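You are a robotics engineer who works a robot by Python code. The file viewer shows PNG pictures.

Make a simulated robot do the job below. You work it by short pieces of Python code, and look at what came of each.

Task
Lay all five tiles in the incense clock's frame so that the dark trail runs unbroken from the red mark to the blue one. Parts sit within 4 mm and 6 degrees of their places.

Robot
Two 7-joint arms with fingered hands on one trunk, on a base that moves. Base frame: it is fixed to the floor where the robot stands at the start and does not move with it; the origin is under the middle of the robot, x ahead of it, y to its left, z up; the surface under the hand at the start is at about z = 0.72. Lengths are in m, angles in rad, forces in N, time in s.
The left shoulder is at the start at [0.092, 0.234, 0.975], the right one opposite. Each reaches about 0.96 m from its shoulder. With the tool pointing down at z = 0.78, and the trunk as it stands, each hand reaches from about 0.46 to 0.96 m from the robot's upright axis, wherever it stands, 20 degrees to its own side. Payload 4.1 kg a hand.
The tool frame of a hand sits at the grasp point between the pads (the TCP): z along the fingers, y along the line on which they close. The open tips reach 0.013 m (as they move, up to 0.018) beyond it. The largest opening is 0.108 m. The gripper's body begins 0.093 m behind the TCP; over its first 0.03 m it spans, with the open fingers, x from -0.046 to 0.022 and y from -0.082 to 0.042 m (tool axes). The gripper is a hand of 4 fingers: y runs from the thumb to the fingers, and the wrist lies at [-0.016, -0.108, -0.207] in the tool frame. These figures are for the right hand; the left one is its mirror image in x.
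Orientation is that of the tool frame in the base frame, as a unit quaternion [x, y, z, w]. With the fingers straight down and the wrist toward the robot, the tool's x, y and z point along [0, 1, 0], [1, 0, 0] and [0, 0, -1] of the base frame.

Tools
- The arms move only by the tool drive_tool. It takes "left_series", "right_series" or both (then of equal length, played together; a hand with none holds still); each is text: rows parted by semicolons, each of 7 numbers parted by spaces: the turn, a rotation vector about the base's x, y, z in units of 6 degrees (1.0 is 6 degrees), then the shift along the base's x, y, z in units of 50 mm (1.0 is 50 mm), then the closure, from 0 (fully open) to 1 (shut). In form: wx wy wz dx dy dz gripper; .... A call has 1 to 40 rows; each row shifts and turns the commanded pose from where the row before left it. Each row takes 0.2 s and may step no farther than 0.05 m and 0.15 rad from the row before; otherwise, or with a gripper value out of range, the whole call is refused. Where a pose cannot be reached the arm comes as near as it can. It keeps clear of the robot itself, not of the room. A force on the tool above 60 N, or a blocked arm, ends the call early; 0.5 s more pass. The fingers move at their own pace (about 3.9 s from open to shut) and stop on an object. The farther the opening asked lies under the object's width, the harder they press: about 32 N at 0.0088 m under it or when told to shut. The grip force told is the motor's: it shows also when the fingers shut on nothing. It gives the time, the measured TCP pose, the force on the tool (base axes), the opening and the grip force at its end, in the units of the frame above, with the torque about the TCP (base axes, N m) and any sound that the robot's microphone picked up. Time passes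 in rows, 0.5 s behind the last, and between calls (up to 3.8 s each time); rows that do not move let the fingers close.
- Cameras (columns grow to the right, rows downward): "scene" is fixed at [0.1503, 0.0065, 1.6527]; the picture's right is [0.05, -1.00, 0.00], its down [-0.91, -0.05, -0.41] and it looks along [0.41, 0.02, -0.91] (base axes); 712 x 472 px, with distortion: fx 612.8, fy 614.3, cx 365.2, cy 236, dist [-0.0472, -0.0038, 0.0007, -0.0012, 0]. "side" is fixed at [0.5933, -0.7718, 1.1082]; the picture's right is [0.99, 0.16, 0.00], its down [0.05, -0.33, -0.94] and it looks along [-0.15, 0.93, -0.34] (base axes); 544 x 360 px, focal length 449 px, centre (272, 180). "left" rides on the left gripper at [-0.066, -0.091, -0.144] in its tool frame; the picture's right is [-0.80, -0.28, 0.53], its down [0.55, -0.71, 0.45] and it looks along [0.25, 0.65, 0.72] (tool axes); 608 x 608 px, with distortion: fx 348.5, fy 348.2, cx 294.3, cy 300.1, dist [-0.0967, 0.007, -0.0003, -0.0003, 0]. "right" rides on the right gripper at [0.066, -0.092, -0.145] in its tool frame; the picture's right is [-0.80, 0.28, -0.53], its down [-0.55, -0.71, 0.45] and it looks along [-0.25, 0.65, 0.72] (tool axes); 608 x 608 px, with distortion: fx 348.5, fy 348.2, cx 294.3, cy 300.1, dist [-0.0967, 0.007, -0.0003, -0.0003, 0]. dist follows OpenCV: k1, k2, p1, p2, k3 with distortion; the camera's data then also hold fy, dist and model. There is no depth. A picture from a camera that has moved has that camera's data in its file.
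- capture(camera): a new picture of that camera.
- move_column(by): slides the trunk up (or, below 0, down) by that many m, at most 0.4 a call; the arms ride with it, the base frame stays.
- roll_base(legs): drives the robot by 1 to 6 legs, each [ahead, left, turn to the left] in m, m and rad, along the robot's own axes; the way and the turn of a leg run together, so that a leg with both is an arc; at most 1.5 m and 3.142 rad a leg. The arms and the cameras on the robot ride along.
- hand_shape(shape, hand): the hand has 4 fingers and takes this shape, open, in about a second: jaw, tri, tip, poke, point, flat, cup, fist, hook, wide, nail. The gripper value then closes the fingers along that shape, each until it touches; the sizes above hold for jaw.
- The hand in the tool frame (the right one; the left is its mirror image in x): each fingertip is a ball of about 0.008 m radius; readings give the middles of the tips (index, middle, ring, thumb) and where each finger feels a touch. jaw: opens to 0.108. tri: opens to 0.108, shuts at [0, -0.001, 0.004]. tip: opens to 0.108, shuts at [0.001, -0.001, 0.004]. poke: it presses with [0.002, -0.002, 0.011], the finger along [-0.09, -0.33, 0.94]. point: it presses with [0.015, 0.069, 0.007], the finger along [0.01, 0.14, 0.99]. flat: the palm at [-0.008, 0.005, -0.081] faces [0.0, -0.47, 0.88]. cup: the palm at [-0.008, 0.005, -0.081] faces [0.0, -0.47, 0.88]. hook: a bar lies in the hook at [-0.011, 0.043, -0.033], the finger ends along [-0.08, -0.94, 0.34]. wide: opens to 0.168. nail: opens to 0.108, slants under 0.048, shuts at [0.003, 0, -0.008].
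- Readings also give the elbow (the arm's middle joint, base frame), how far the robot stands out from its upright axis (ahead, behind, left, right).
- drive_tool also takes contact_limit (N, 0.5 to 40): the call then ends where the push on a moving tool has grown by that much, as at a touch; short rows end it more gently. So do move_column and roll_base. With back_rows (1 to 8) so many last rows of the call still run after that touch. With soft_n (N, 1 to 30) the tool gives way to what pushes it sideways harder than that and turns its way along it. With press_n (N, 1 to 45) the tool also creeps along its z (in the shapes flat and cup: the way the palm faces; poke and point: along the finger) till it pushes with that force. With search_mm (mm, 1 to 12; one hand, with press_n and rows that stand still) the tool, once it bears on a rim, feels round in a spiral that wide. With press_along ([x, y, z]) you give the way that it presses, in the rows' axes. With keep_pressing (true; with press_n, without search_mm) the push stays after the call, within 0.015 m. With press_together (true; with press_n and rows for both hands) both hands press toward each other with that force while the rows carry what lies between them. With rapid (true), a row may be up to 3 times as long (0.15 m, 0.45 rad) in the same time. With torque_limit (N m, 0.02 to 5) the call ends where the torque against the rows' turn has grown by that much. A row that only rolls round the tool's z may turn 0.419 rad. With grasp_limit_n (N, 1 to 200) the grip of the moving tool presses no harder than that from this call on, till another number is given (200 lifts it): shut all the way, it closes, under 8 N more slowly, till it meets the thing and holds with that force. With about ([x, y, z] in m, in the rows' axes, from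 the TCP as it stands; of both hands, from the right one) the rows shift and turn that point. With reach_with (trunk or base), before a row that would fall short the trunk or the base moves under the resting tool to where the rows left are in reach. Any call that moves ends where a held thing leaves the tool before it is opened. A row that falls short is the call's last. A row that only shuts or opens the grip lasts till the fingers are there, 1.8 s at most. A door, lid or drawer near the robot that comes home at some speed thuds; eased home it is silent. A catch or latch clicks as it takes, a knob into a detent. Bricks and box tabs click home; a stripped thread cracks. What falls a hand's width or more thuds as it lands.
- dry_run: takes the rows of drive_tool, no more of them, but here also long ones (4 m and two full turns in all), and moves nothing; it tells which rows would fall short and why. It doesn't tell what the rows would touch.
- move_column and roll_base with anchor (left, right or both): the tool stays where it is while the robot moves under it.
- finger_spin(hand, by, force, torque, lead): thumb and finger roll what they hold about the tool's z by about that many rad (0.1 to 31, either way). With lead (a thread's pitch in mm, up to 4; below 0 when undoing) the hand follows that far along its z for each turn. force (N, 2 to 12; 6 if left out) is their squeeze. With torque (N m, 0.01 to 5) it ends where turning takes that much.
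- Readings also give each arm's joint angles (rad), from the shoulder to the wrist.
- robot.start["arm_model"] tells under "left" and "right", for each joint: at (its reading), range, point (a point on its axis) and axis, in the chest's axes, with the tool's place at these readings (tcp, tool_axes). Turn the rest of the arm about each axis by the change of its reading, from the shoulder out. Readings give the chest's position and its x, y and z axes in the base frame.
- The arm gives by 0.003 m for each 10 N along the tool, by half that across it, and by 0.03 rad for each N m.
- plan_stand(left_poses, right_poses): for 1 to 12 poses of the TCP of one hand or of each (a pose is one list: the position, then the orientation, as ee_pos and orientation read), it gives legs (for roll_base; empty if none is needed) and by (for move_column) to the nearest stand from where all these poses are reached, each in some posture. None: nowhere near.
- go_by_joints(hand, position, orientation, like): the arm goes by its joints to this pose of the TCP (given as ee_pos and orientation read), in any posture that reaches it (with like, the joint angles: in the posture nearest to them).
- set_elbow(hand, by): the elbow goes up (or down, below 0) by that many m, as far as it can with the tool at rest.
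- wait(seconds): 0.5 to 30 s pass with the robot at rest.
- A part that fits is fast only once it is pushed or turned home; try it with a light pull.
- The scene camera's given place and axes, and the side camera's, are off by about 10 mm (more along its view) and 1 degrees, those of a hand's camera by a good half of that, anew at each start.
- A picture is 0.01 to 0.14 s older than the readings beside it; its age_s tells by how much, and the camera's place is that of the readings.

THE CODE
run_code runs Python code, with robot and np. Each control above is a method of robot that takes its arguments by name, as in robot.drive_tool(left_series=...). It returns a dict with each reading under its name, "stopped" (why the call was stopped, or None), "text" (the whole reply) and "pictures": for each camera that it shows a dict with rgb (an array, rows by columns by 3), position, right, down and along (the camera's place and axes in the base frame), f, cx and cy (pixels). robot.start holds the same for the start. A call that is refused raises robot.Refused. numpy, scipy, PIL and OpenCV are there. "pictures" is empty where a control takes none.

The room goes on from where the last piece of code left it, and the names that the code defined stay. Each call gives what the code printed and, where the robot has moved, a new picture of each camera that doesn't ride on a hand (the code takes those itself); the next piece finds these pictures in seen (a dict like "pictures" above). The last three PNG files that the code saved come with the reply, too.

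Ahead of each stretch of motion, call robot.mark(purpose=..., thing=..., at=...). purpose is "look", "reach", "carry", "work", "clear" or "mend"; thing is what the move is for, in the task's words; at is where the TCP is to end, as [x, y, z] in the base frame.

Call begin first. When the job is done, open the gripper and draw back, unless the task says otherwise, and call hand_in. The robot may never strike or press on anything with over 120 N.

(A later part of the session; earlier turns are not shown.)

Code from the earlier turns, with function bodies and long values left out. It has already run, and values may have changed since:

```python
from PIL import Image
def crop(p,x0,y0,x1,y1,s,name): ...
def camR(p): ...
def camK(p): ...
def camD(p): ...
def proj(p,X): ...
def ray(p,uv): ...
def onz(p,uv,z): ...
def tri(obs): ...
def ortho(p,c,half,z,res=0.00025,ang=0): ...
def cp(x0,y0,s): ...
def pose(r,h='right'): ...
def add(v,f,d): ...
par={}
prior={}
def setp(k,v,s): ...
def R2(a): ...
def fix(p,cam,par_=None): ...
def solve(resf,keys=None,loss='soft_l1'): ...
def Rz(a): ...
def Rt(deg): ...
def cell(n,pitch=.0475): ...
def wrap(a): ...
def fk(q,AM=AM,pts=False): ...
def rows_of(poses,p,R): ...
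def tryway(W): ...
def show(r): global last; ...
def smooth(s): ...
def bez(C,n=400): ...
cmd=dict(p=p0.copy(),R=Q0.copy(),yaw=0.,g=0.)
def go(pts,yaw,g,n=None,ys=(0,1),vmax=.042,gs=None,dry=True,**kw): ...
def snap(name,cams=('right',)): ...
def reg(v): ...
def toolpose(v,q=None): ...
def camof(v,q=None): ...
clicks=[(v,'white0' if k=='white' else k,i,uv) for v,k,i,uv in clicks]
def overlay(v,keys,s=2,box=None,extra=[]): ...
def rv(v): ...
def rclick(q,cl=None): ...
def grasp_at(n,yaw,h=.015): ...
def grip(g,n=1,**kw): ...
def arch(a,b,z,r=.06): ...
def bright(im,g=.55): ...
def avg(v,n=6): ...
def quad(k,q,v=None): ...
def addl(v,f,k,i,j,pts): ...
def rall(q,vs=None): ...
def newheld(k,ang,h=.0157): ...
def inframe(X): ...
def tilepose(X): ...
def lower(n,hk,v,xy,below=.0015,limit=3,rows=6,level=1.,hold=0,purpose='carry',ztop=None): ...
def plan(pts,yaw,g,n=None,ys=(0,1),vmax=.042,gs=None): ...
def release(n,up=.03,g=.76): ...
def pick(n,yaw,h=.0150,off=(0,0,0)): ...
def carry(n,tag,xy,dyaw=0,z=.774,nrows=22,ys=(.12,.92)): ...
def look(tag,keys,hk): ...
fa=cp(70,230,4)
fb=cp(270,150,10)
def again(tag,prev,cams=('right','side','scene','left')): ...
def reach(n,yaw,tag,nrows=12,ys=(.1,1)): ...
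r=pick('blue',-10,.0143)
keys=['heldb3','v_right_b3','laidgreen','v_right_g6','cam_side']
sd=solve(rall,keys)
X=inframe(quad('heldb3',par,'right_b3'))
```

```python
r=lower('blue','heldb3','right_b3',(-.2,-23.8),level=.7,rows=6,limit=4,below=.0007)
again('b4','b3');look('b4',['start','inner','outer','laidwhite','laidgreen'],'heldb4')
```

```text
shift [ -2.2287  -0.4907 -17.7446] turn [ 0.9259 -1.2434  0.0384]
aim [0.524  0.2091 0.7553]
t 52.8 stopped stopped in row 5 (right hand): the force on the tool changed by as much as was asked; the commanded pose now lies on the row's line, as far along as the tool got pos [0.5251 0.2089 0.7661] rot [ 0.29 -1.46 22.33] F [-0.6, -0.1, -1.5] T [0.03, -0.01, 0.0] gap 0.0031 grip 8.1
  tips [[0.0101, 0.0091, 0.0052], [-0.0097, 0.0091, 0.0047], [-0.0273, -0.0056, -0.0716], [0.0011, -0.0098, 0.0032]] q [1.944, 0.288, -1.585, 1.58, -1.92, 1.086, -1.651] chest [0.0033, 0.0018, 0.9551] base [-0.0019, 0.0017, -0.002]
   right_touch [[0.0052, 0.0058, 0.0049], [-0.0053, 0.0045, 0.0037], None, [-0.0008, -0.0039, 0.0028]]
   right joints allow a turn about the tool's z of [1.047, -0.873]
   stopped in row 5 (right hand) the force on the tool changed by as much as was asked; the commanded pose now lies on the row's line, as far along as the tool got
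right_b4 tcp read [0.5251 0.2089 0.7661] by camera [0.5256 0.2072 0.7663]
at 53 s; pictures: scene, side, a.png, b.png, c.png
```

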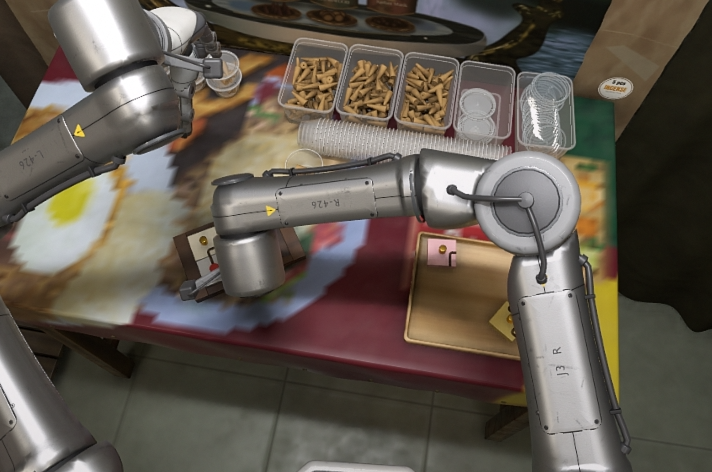

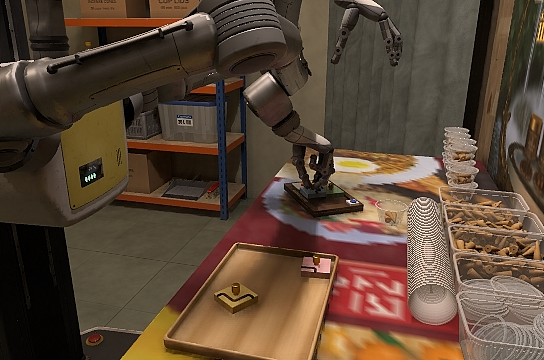

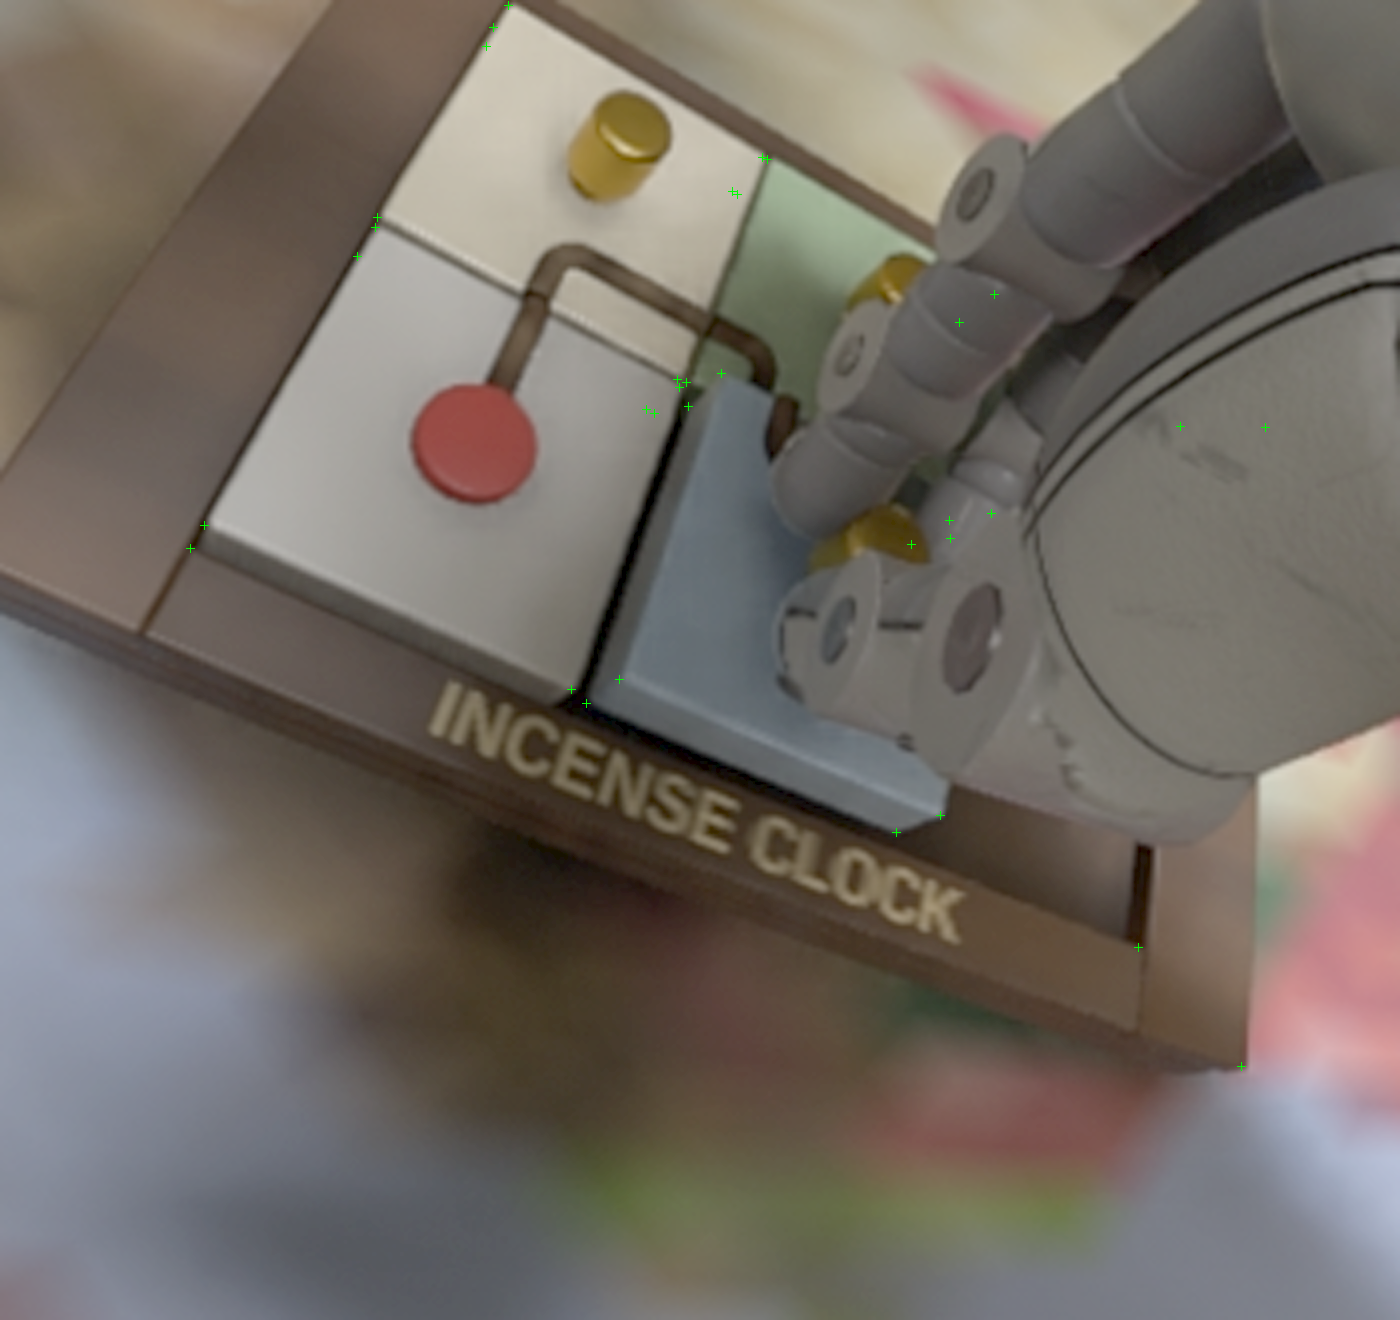

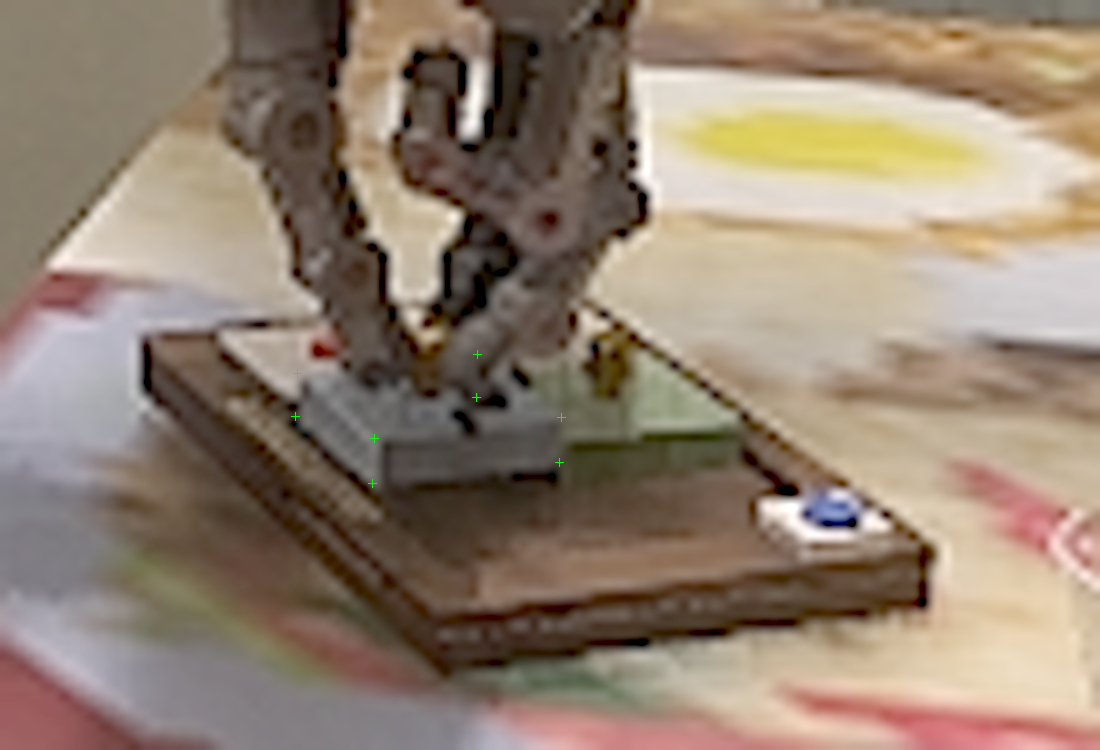

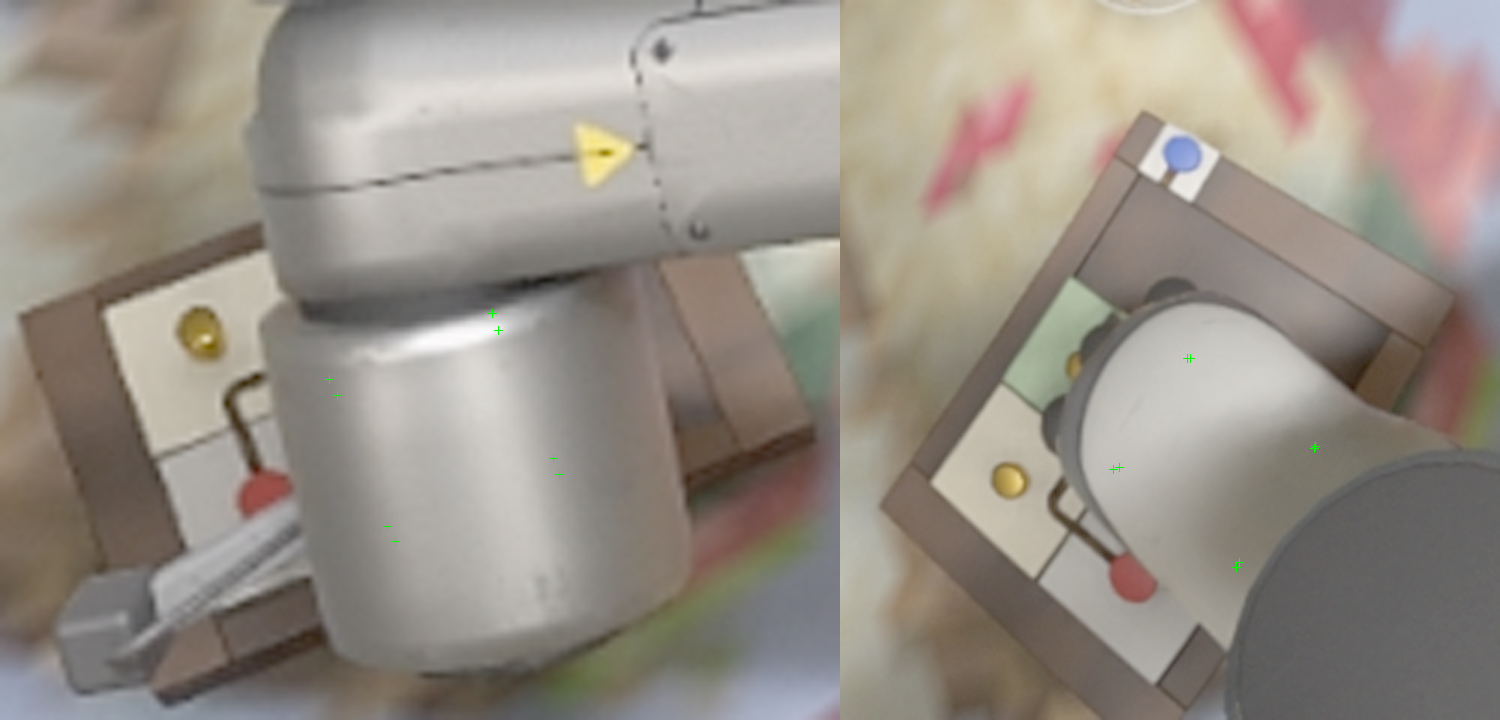

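```python
add('right_b4',fa,dict(heldb3=[None,(721,373),(620,680),(944,815),None,None,None,(897,833)],laidwhite=[(680,379),(766,157),(511,2),(380,216)],start=[(681,388),(378,228),(207,525),(573,689)],inner=[None,None,(196,550),(1145,948)],outer=[None,None,None,(1247,1066)]))
addl('right_b4',fa,'outer',1,2,[(10,458),(330,10)])
add('side_b4',fb,dict(heldb3=[(565,424),None,None,(382,441),(561,467),None,None,(380,487)]))
sd=solve(lambda q:rall(q,['right_b3','side_b3','right_b4','side_b4']),['heldb3','v_right_b3','v_right_b4'])
X=inframe(quad('heldb3',par,'right_b4'));print(X.round(1),X.mean(0))
print(inframe(onz(camof('right_b4'),[fa(620,730),fa(750,783),fa(900,846),fa(1050,909)],par['zf'][0])))
print((rall(par,['right_b4'])*.4).round(1),(rall(par,['side_b4'])*.4).round(1))
```

```text
[[ 24.9   0.  749.8]
 [-21.7  -0.1 749.5]
 [-21.6 -46.6 749.9]
 [ 24.9 -46.5 750.3]
 [ 25.   -0.1 739. ]
 [-21.6  -0.2 738.6]
 [-21.5 -46.7 739.1]
 [ 25.  -46.6 739.4]] [  1.6874 -23.3486 744.4535]
[[-15.528  -47.2715 736.5984]
 [  3.6355 -47.0735 736.5984]
 [ 27.5653 -47.2513 736.5984]
 [ 53.764  -47.6579 736.5984]]
[ 0.   0.2  0.  -0.2 -0.7 -0.  -0.1 -0.4  0.1 -0.1 -0.2 -0.2  0.1  0.5 -0.   0.   0.4 -0.4 -0.1 -0.3 -0.1  0.2  0.5  0.2 -0.9 -0.2 -0.3  0.  -0.   0.4  1.
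 -0.3] [-0.3 -0.3 -0.7  0.  -0.2 -0.2 -0.7 -0.1]
at 53 s; pictures: none, as the robot has not moved
```

```python
r=lower('blue','heldb3','right_b4',(-.3,-23.35),level=0,rows=5,limit=4,below=.0007)
again('b5','b3');look('b5',['start','inner','outer','laidwhite','laidgreen'],'heldb5')
```

```text
shift [-0.9474  1.7486 -7.8766] turn [ 0.     -0.     -0.0929]
aim [0.523  0.2109 0.7582]
t 54.3 stopped None pos [0.5228 0.2121 0.7572] rot [ 0.29 -1.46 22.33] F [1.7, -1.7, 2.0] T [0.03, 0.03, -0.03] gap 0.0031 grip 7.9
  tips [[0.0101, 0.0089, 0.0038], [-0.0094, 0.0083, 0.0043], [-0.0273, -0.0056, -0.0716], [0.0011, -0.0098, 0.0032]] q [1.937, 0.272, -1.59, 1.574, -1.932, 1.086, -1.639] chest [0.0035, 0.0015, 0.9551] base [-0.0019, 0.0017, -0.002]
   right_touch [[0.0047, 0.0062, 0.0044], [-0.005, 0.0041, 0.0036], None, [0.0015, -0.0028, 0.0037]]
   right joints allow a turn about the tool's z of [1.047, -0.873]
right_b5 tcp read [0.5228 0.2121 0.7572] by camera [0.5233 0.2112 0.7586]
at 54 s; pictures: scene, side, a.png, b.png, c.png
```

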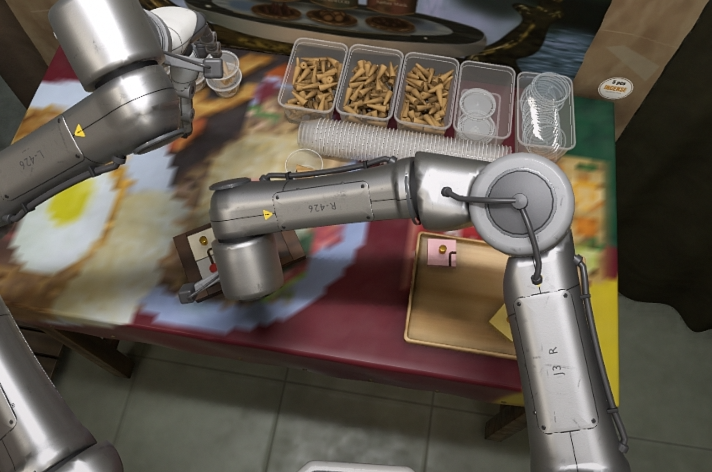

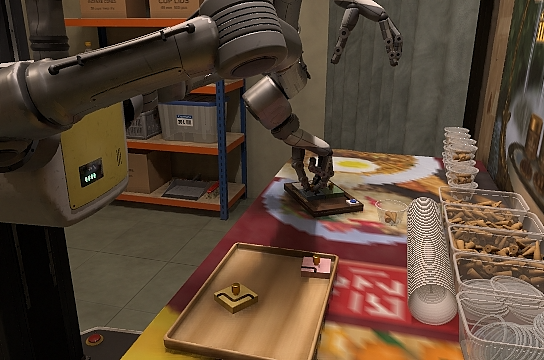

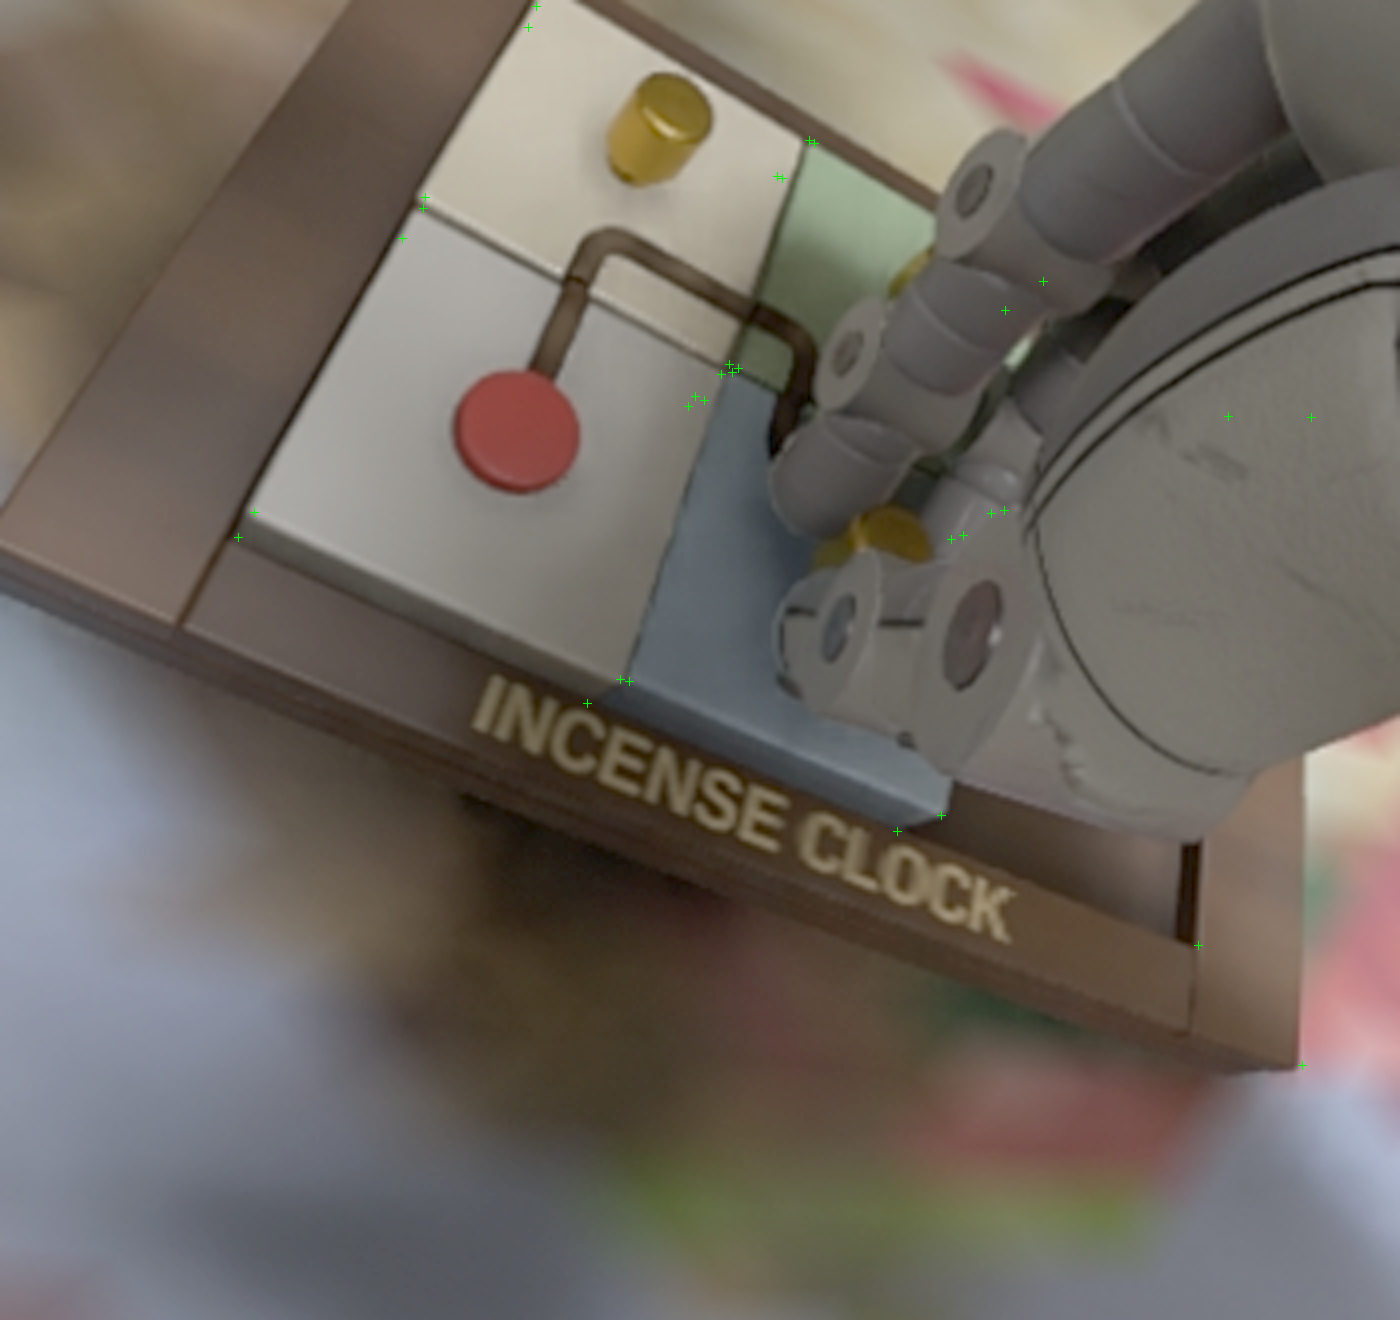

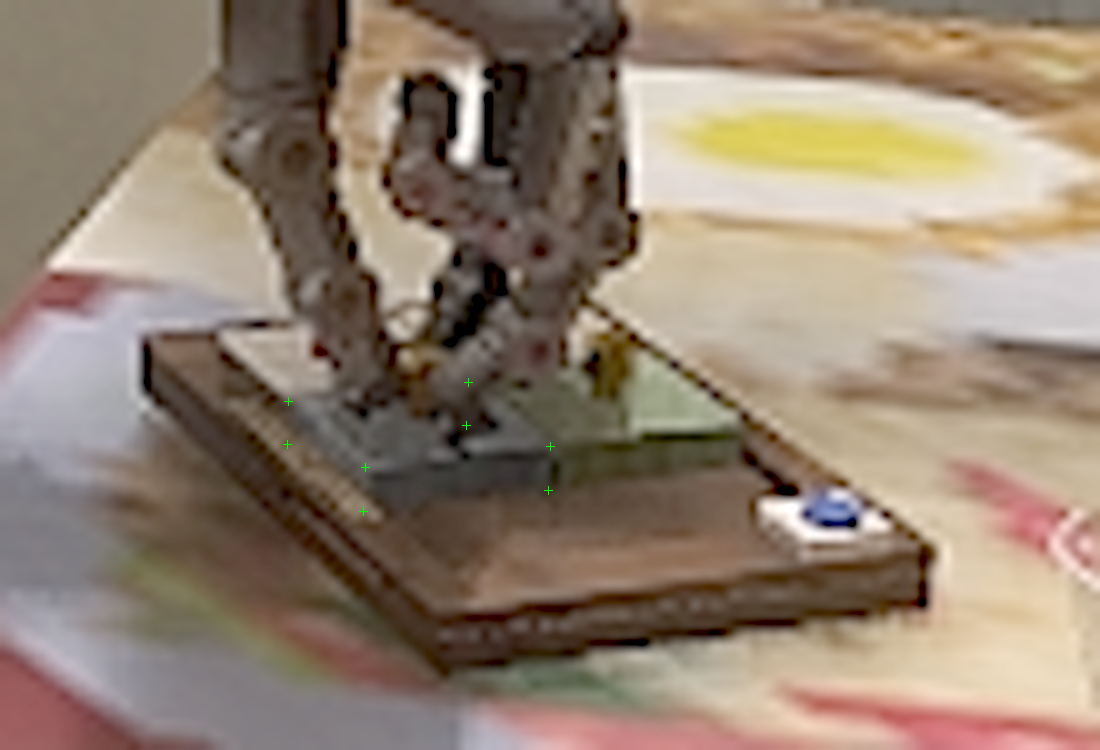

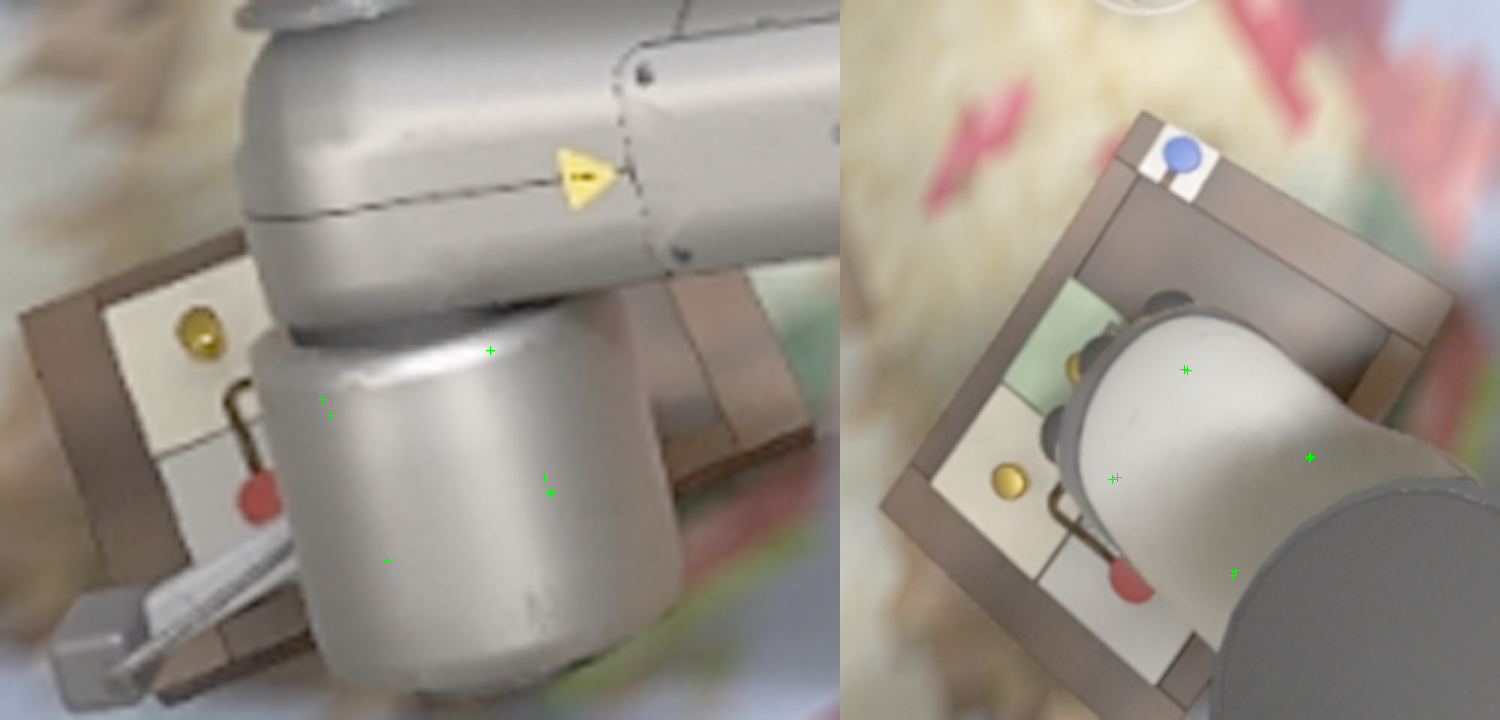

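```python
release('blue',g=.84)
snap('b6',('right','side'));reg('right_b6')
Image.fromarray(bright(overlay('right_b6',['start','inner','outer','laidwhite','laidgreen'],4,(70,230,420,560)))).save('c.png')
reach('pink',-154,'p1',nrows=20,ys=(.04,1))
```

```text
aim [0.523  0.2109 0.7882]
t 56.5 stopped None pos [0.5246 0.2112 0.7862] rot [ 0.29 -1.46 22.33] F [0.3, 0.9, -0.3] T [-0.04, 0.0, -0.04] gap 0.0183 grip 0.1
  tips [[0.0086, 0.0161, 0.0042], [-0.009, 0.0161, 0.0043], [-0.0273, -0.0082, -0.06], [-0.0001, -0.0176, 0.0027]] q [1.969, 0.304, -1.562, 1.576, -1.88, 1.101, -1.681] chest [0.0034, 0.0018, 0.9551] base [-0.0019, 0.0017, -0.002]
   right joints allow a turn about the tool's z of [1.047, -0.873]
right_b6 tcp read [0.5246 0.2112 0.7862] by camera [0.5245 0.21   0.7878]
28 rows; aim [ 0.5622 -0.1091  0.782 ] -154
t 62.4 stopped None pos [ 0.5628 -0.1091  0.7813] rot [   0.1     0.06 -154.17] F [0.4, -0.1, -0.4] T [0.0, -0.02, -0.01] gap 0.0296 grip 0.0
  tips [[0.0088, 0.023, 0.0046], [-0.0093, 0.0228, 0.0046], [-0.0273, -0.0082, -0.06], [-0.0012, -0.0237, 0.0027]] q [1.878, 0.62, -2.014, 1.265, -0.775, 1.745, 0.288] chest [0.0041, 0.0006, 0.9555] base [-0.0019, 0.0017, -0.002]
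   right joints allow a turn about the tool's z of [2.618, -3.316]
right_p1 tcp read [ 0.5628 -0.1091  0.7813] by camera [ 0.5614 -0.1082  0.7823]
at 62 s; pictures: scene, side, c.png, a.png, b.png
```

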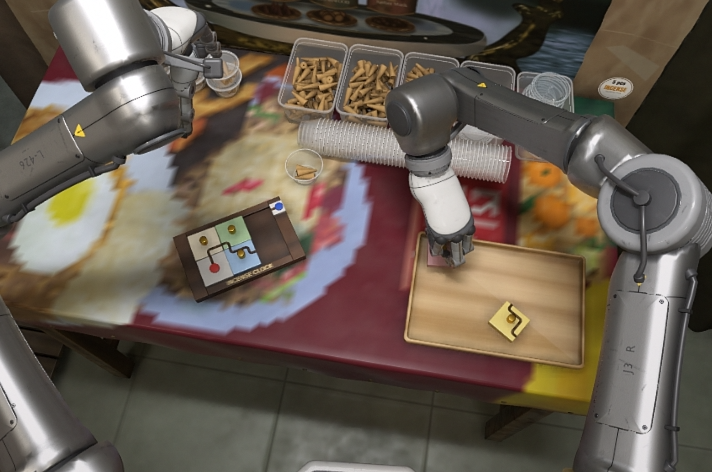

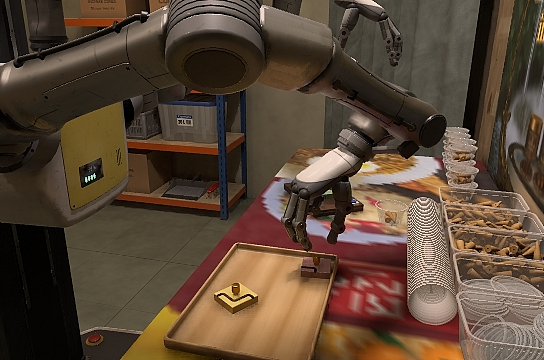

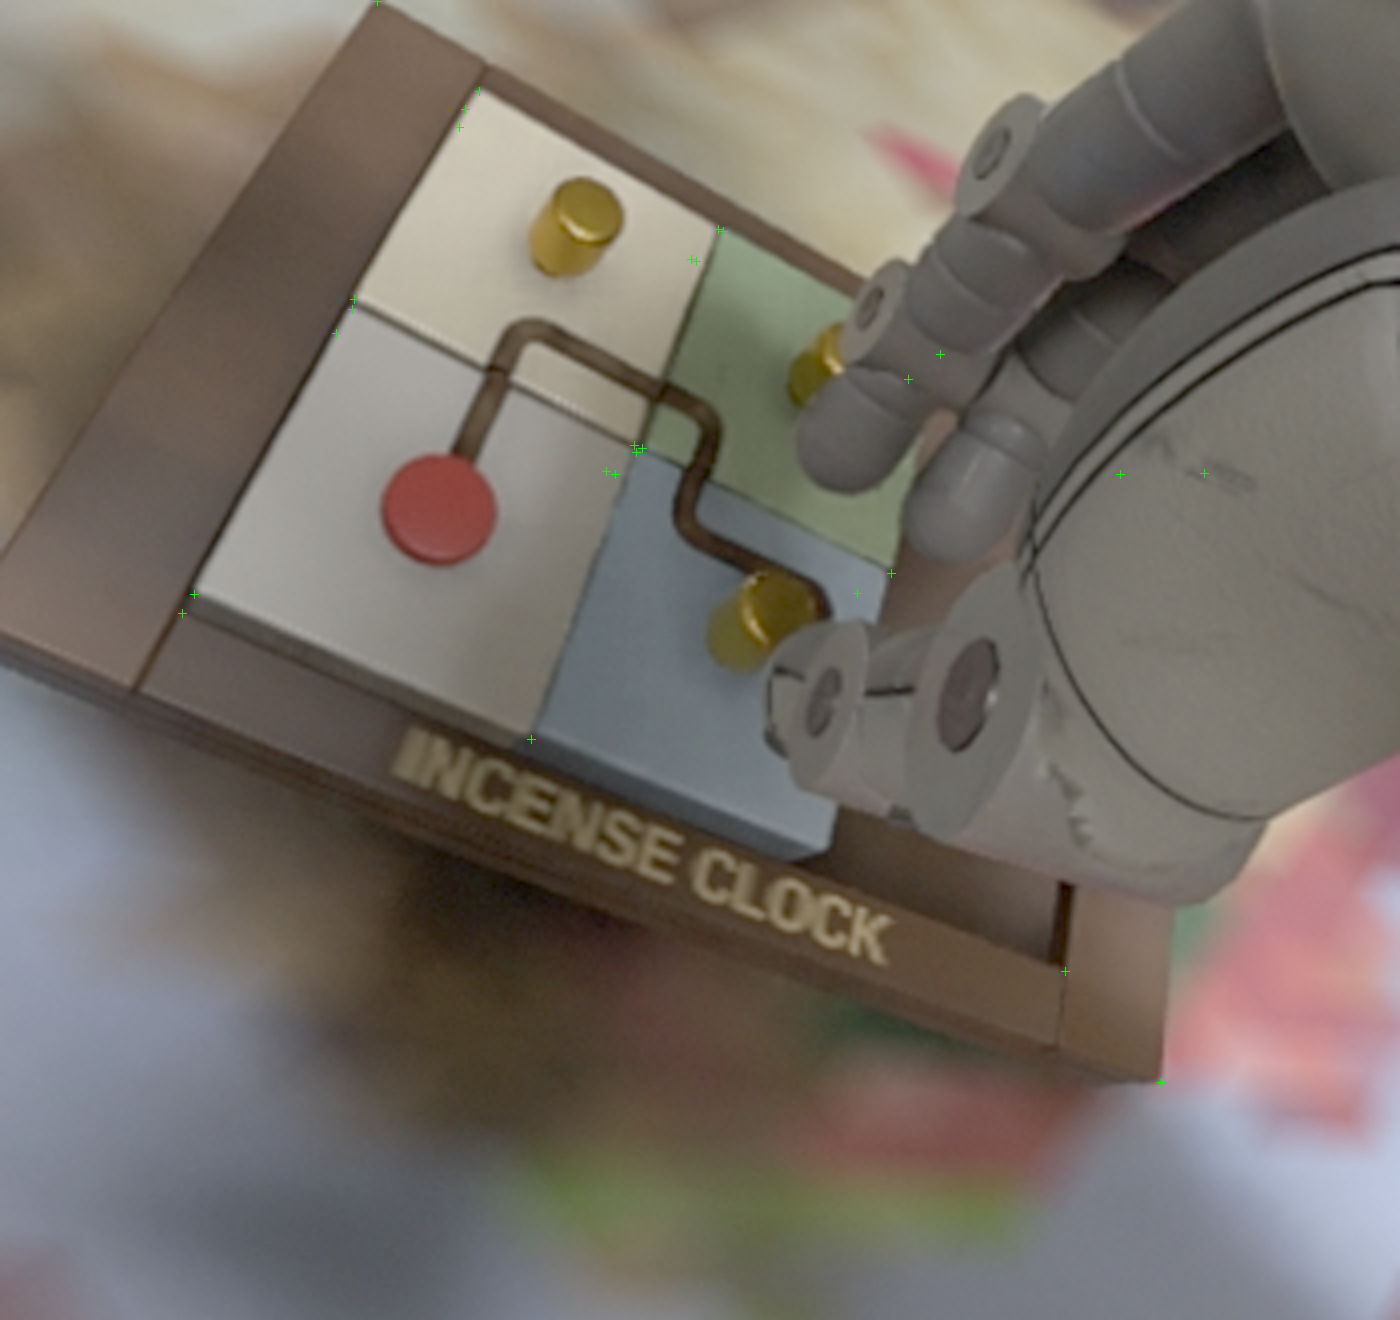

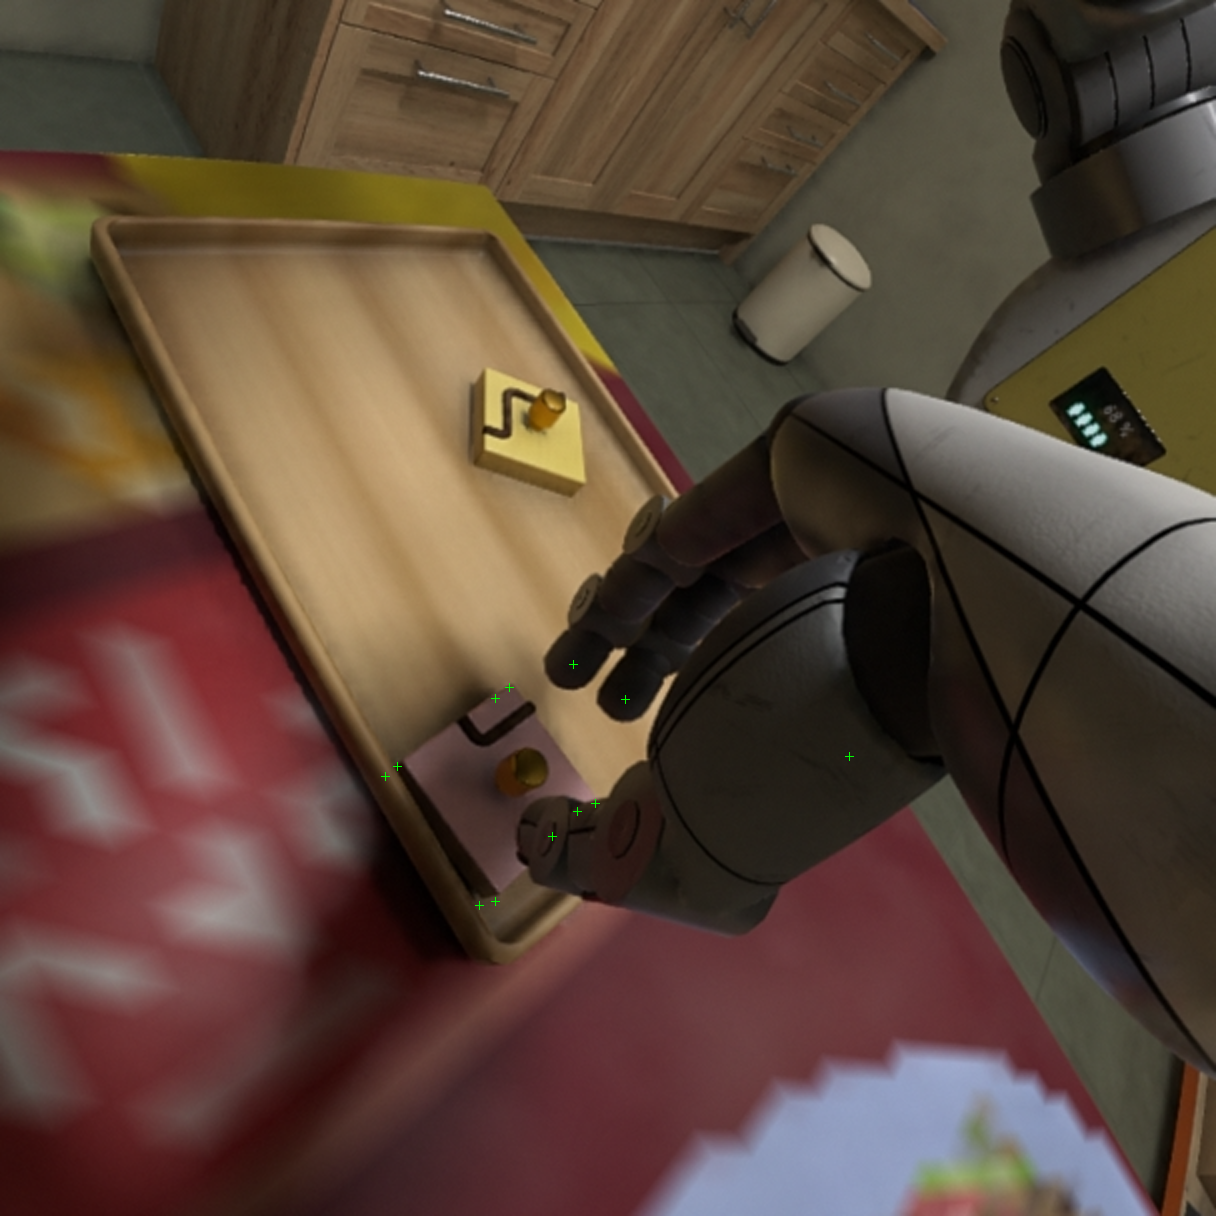

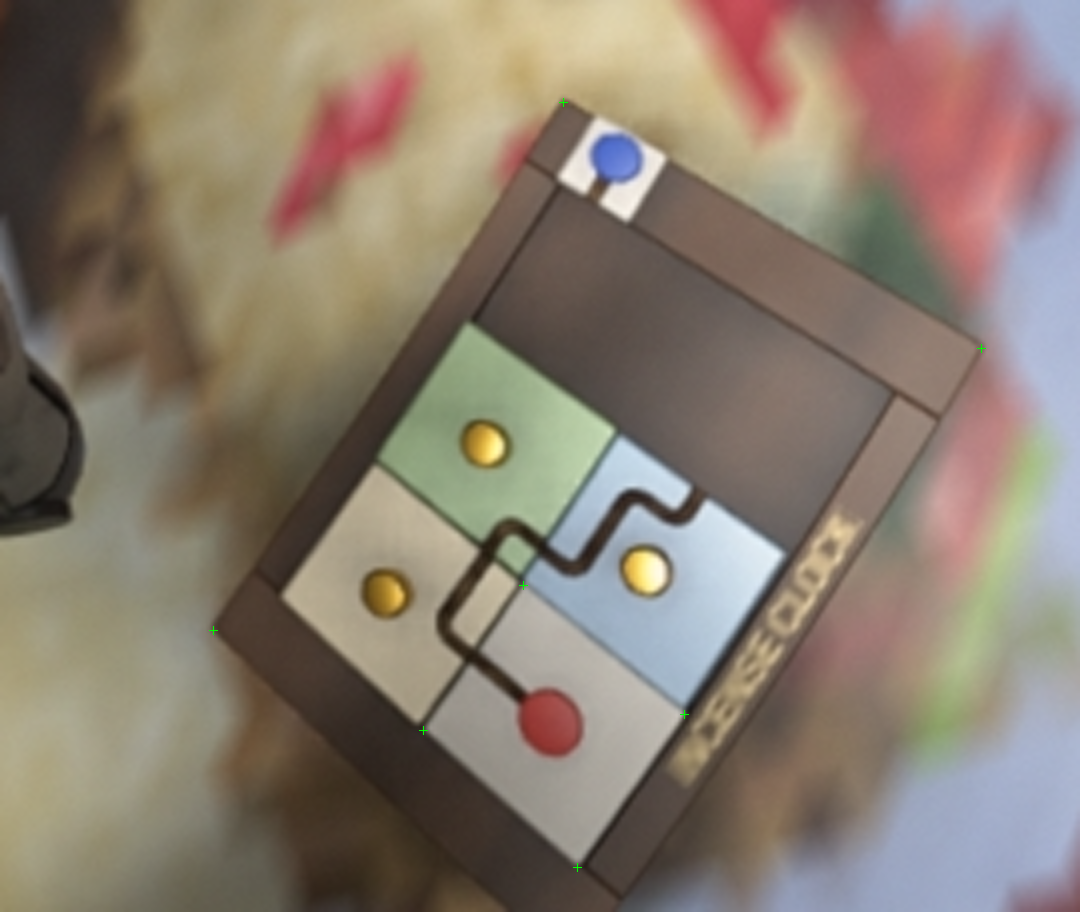

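```python
f2=cp(0,0,2)
add('right_p1',f2,dict(pink=[(512,684),(404,763),(499,894)],yellow=[(484,447),(585,482),(577,404),(485,368)]))
add('right_b1',f2,dict(blue=[(580,753),(456,696),(405,838)],yellow=[(709,1003),(779,913),(846,1021),(791,1117)][:1]))
setp('laidblue',cell('blue'),[.01,.01,.2]);setp('laidgreen2',par['laidgreen'],[.002,.002,.03])
add('right_b6',fa,dict(laidblue=[(893,571),(639,451),(533,738),(830,850)],laidgreen2=[(642,444),(892,567),None,(720,227)],laidwhite=[(635,444),(716,226),(480,89),(356,298)],start=[(636,452),(354,308),(195,594),(531,737)],inner=[None,None,(185,616),(1064,967)],outer=[None,(377,0),None,(1161,1078)]))
keys=['pink','yellow','blue','ztray','v_right_p1','v_right_b1','v_right_b6','laidblue','laidgreen2','v_right_w1','v_right_w2','v_right0']
sd=solve(rall,keys)
for k in keys: print(k,par[k],sd[k])
print((rall(par,['right_p1'])*.4).round(1));print(toolpose('right_p1')[0],cmd['p'])
for k in('laidblue','laidgreen2'): print(inframe(quad(k,par))[:4].round(1))
```

```text
pink [ 0.5607 -0.1098 -3.1396] [0.0002 0.0002 0.0034]
yellow [ 0.4507 -0.2173 -2.2539] [0.0001 0.0001 0.003 ]
blue [ 0.4915 -0.099  -1.6287] [0.0002 0.0002 0.0031]
ztray [0.7349] [0.0002]
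v_right_p1 [ 0.0023  0.0002  0.0013 -0.0017  0.0002 -0.0033] [0.0004 0.0003 0.0007 0.0028 0.0029 0.0021]
v_right_b1 [-0.0013  0.0011  0.0014 -0.0022  0.0022 -0.0042] [0.0004 0.0004 0.0007 0.0029 0.0029 0.0026]
v_right_b6 [-0.0003 -0.0001  0.0003 -0.0012  0.0024 -0.0021] [0.0002 0.0001 0.0002 0.0019 0.0026 0.0013]
laidblue [ 0.5267  0.2126 -1.0679] [0.0002 0.0002 0.0047]
laidgreen2 [0.5686 0.2352 2.0691] [0.0002 0.0002 0.0061]
v_right_w1 [-0.0003  0.0003  0.0005  0.0013  0.001   0.001 ] [0.0003 0.0002 0.0004 0.0014 0.0022 0.001 ]
v_right_w2 [-0.0002  0.      0.0006  0.0004 -0.0002  0.0009] [0.0002 0.0001 0.0004 0.002  0.0022 0.0013]
v_right0 [-0.0003  0.0002  0.0006  0.0009  0.0001  0.0017] [0.0006 0.0006 0.0004 0.0023 0.0022 0.0012]
[  0.    0.1  -1.   -0.4   0.2   0.4  -0.2 -39.4 -50.5 -15.7   4.   39.8  45.9  18. ]
[ 0.5647 -0.1086  0.7829] [ 0.5622 -0.1091  0.782 ]
[[ 22.3   0.2 742.8]
 [-24.2  -0.2 742.8]
 [-23.7 -46.8 742.8]
 [ 22.8 -46.3 742.8]]
[[-23.9   1.  742.8]
 [ 22.6   1.3 742.8]
 [ 22.4  47.8 742.8]
 [-24.2  47.6 742.8]]
at 62 s; pictures: none, as the robot has not moved
```

```python
clicks=[c for c in clicks if not(c[0] in('right_p1','right_b1') and c[1]=='yellow')]
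add('right_p1',f2,dict(yellow=[(485,368),(484,447),(585,482),(577,404)]))
sd=solve(rall,keys)
for k in keys[:6]: print(k,par[k],sd[k])
print((rall(par,['right_p1'])*.4).round(1));print(toolpose('right_p1')[0],cmd['p'])
```

```text
pink [ 0.5608 -0.1098 -3.1393] [0.0002 0.0002 0.0034]
yellow [ 0.4506 -0.2173 -2.2596] [0.0001 0.0001 0.0028]
blue [ 0.4916 -0.0989 -1.6285] [0.0002 0.0002 0.0031]
ztray [0.735] [0.0002]
v_right_p1 [ 0.002   0.0003  0.0006 -0.0009  0.0007 -0.002 ] [0.0004 0.0003 0.0006 0.0026 0.0026 0.0017]
v_right_b1 [-0.0005  0.0006 -0.0002  0.0006  0.0004 -0.0004] [0.0004 0.0003 0.0007 0.0029 0.0029 0.0027]
[ 0.1 -0.1 -1.2 -0.6  0.1  0.6 -0.3 -0.6  0.1  1.1  0.1  0.5  0.3 -0.3]
[ 0.5643 -0.1085  0.7822] [ 0.5622 -0.1091  0.782 ]
at 62 s; pictures: none, as the robot has not moved
```

```python
r=pick('pink',-154,.0155,off=(-.0018,-.0005,0))
assert sum(t is not None for t in r['right_touch'])==3 and not r['stopped']
snap('p2',('right',));reg('right_p2')
carry('pink','p3',(47.,-22.),dyaw=1,nrows=24,z=.774,ys=(.14,.96))
LK=['start','inner','outer','laidwhite','laidgreen2','laidblue']
look('p3',LK,'heldp3')
```

```text
aim [ 0.5597 -0.109   0.7505]
t 66.0 stopped None pos [ 0.5598 -0.1075  0.7509] rot [   0.1     0.06 -154.11] F [0.1, 0.4, 0.3] T [0.03, 0.02, 0.02] gap 0.0002 grip 6.3
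  tips [[0.0114, 0.0084, 0.0048], [-0.0104, 0.0065, 0.0027], [-0.0272, -0.008, -0.0642], [0.0007, -0.0105, 0.004]] q [1.845, 0.599, -2.039, 1.274, -0.784, 1.691, 0.288] chest [0.0041, 0.0007, 0.9559] base [-0.0019, 0.0017, -0.002]
   left_mean force [-0.08, 0.09, -0.05]
   right_mean force [0.18, 0.16, 0.21]
   right_touch [[0.0061, 0.005, 0.006], [-0.0039, 0.0043, 0.0026], None, [0.0014, -0.0047, 0.0044]]
   right joints allow a turn about the tool's z of [5.76, -3.316]
right_p2 tcp read [ 0.5598 -0.1075  0.7509] by camera [ 0.5606 -0.1089  0.7507]
39 rows; aim [0.5502 0.1695 0.774 ] 55.12327319426174
t 74.3 stopped None pos [0.5511 0.1699 0.7733] rot [ 0.15  0.29 54.62] F [0.5, 0.6, -0.3] T [0.02, -0.01, -0.02] gap 0.0004 grip 8.2
  tips [[0.0103, 0.0083, 0.005], [-0.0097, 0.006, 0.0035], [-0.0269, -0.0052, -0.0709], [0.0013, -0.0107, 0.003]] q [1.84, 0.489, -1.62, 1.555, -1.607, 0.712, -2.534] chest [0.004, 0.0011, 0.9551] base [-0.0019, 0.0017, -0.002]
   right_touch [[0.0058, 0.0055, 0.0054], [-0.0036, 0.0038, 0.0048], None, [0.0011, -0.0049, 0.0042]]
   right joints allow a turn about the tool's z of [1.745, -0.175]
right_p3 tcp read [0.5511 0.1699 0.7733] by camera [0.5501 0.171  0.7744]
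at 74 s; pictures: scene, side, a.png, b.png, c.png
```

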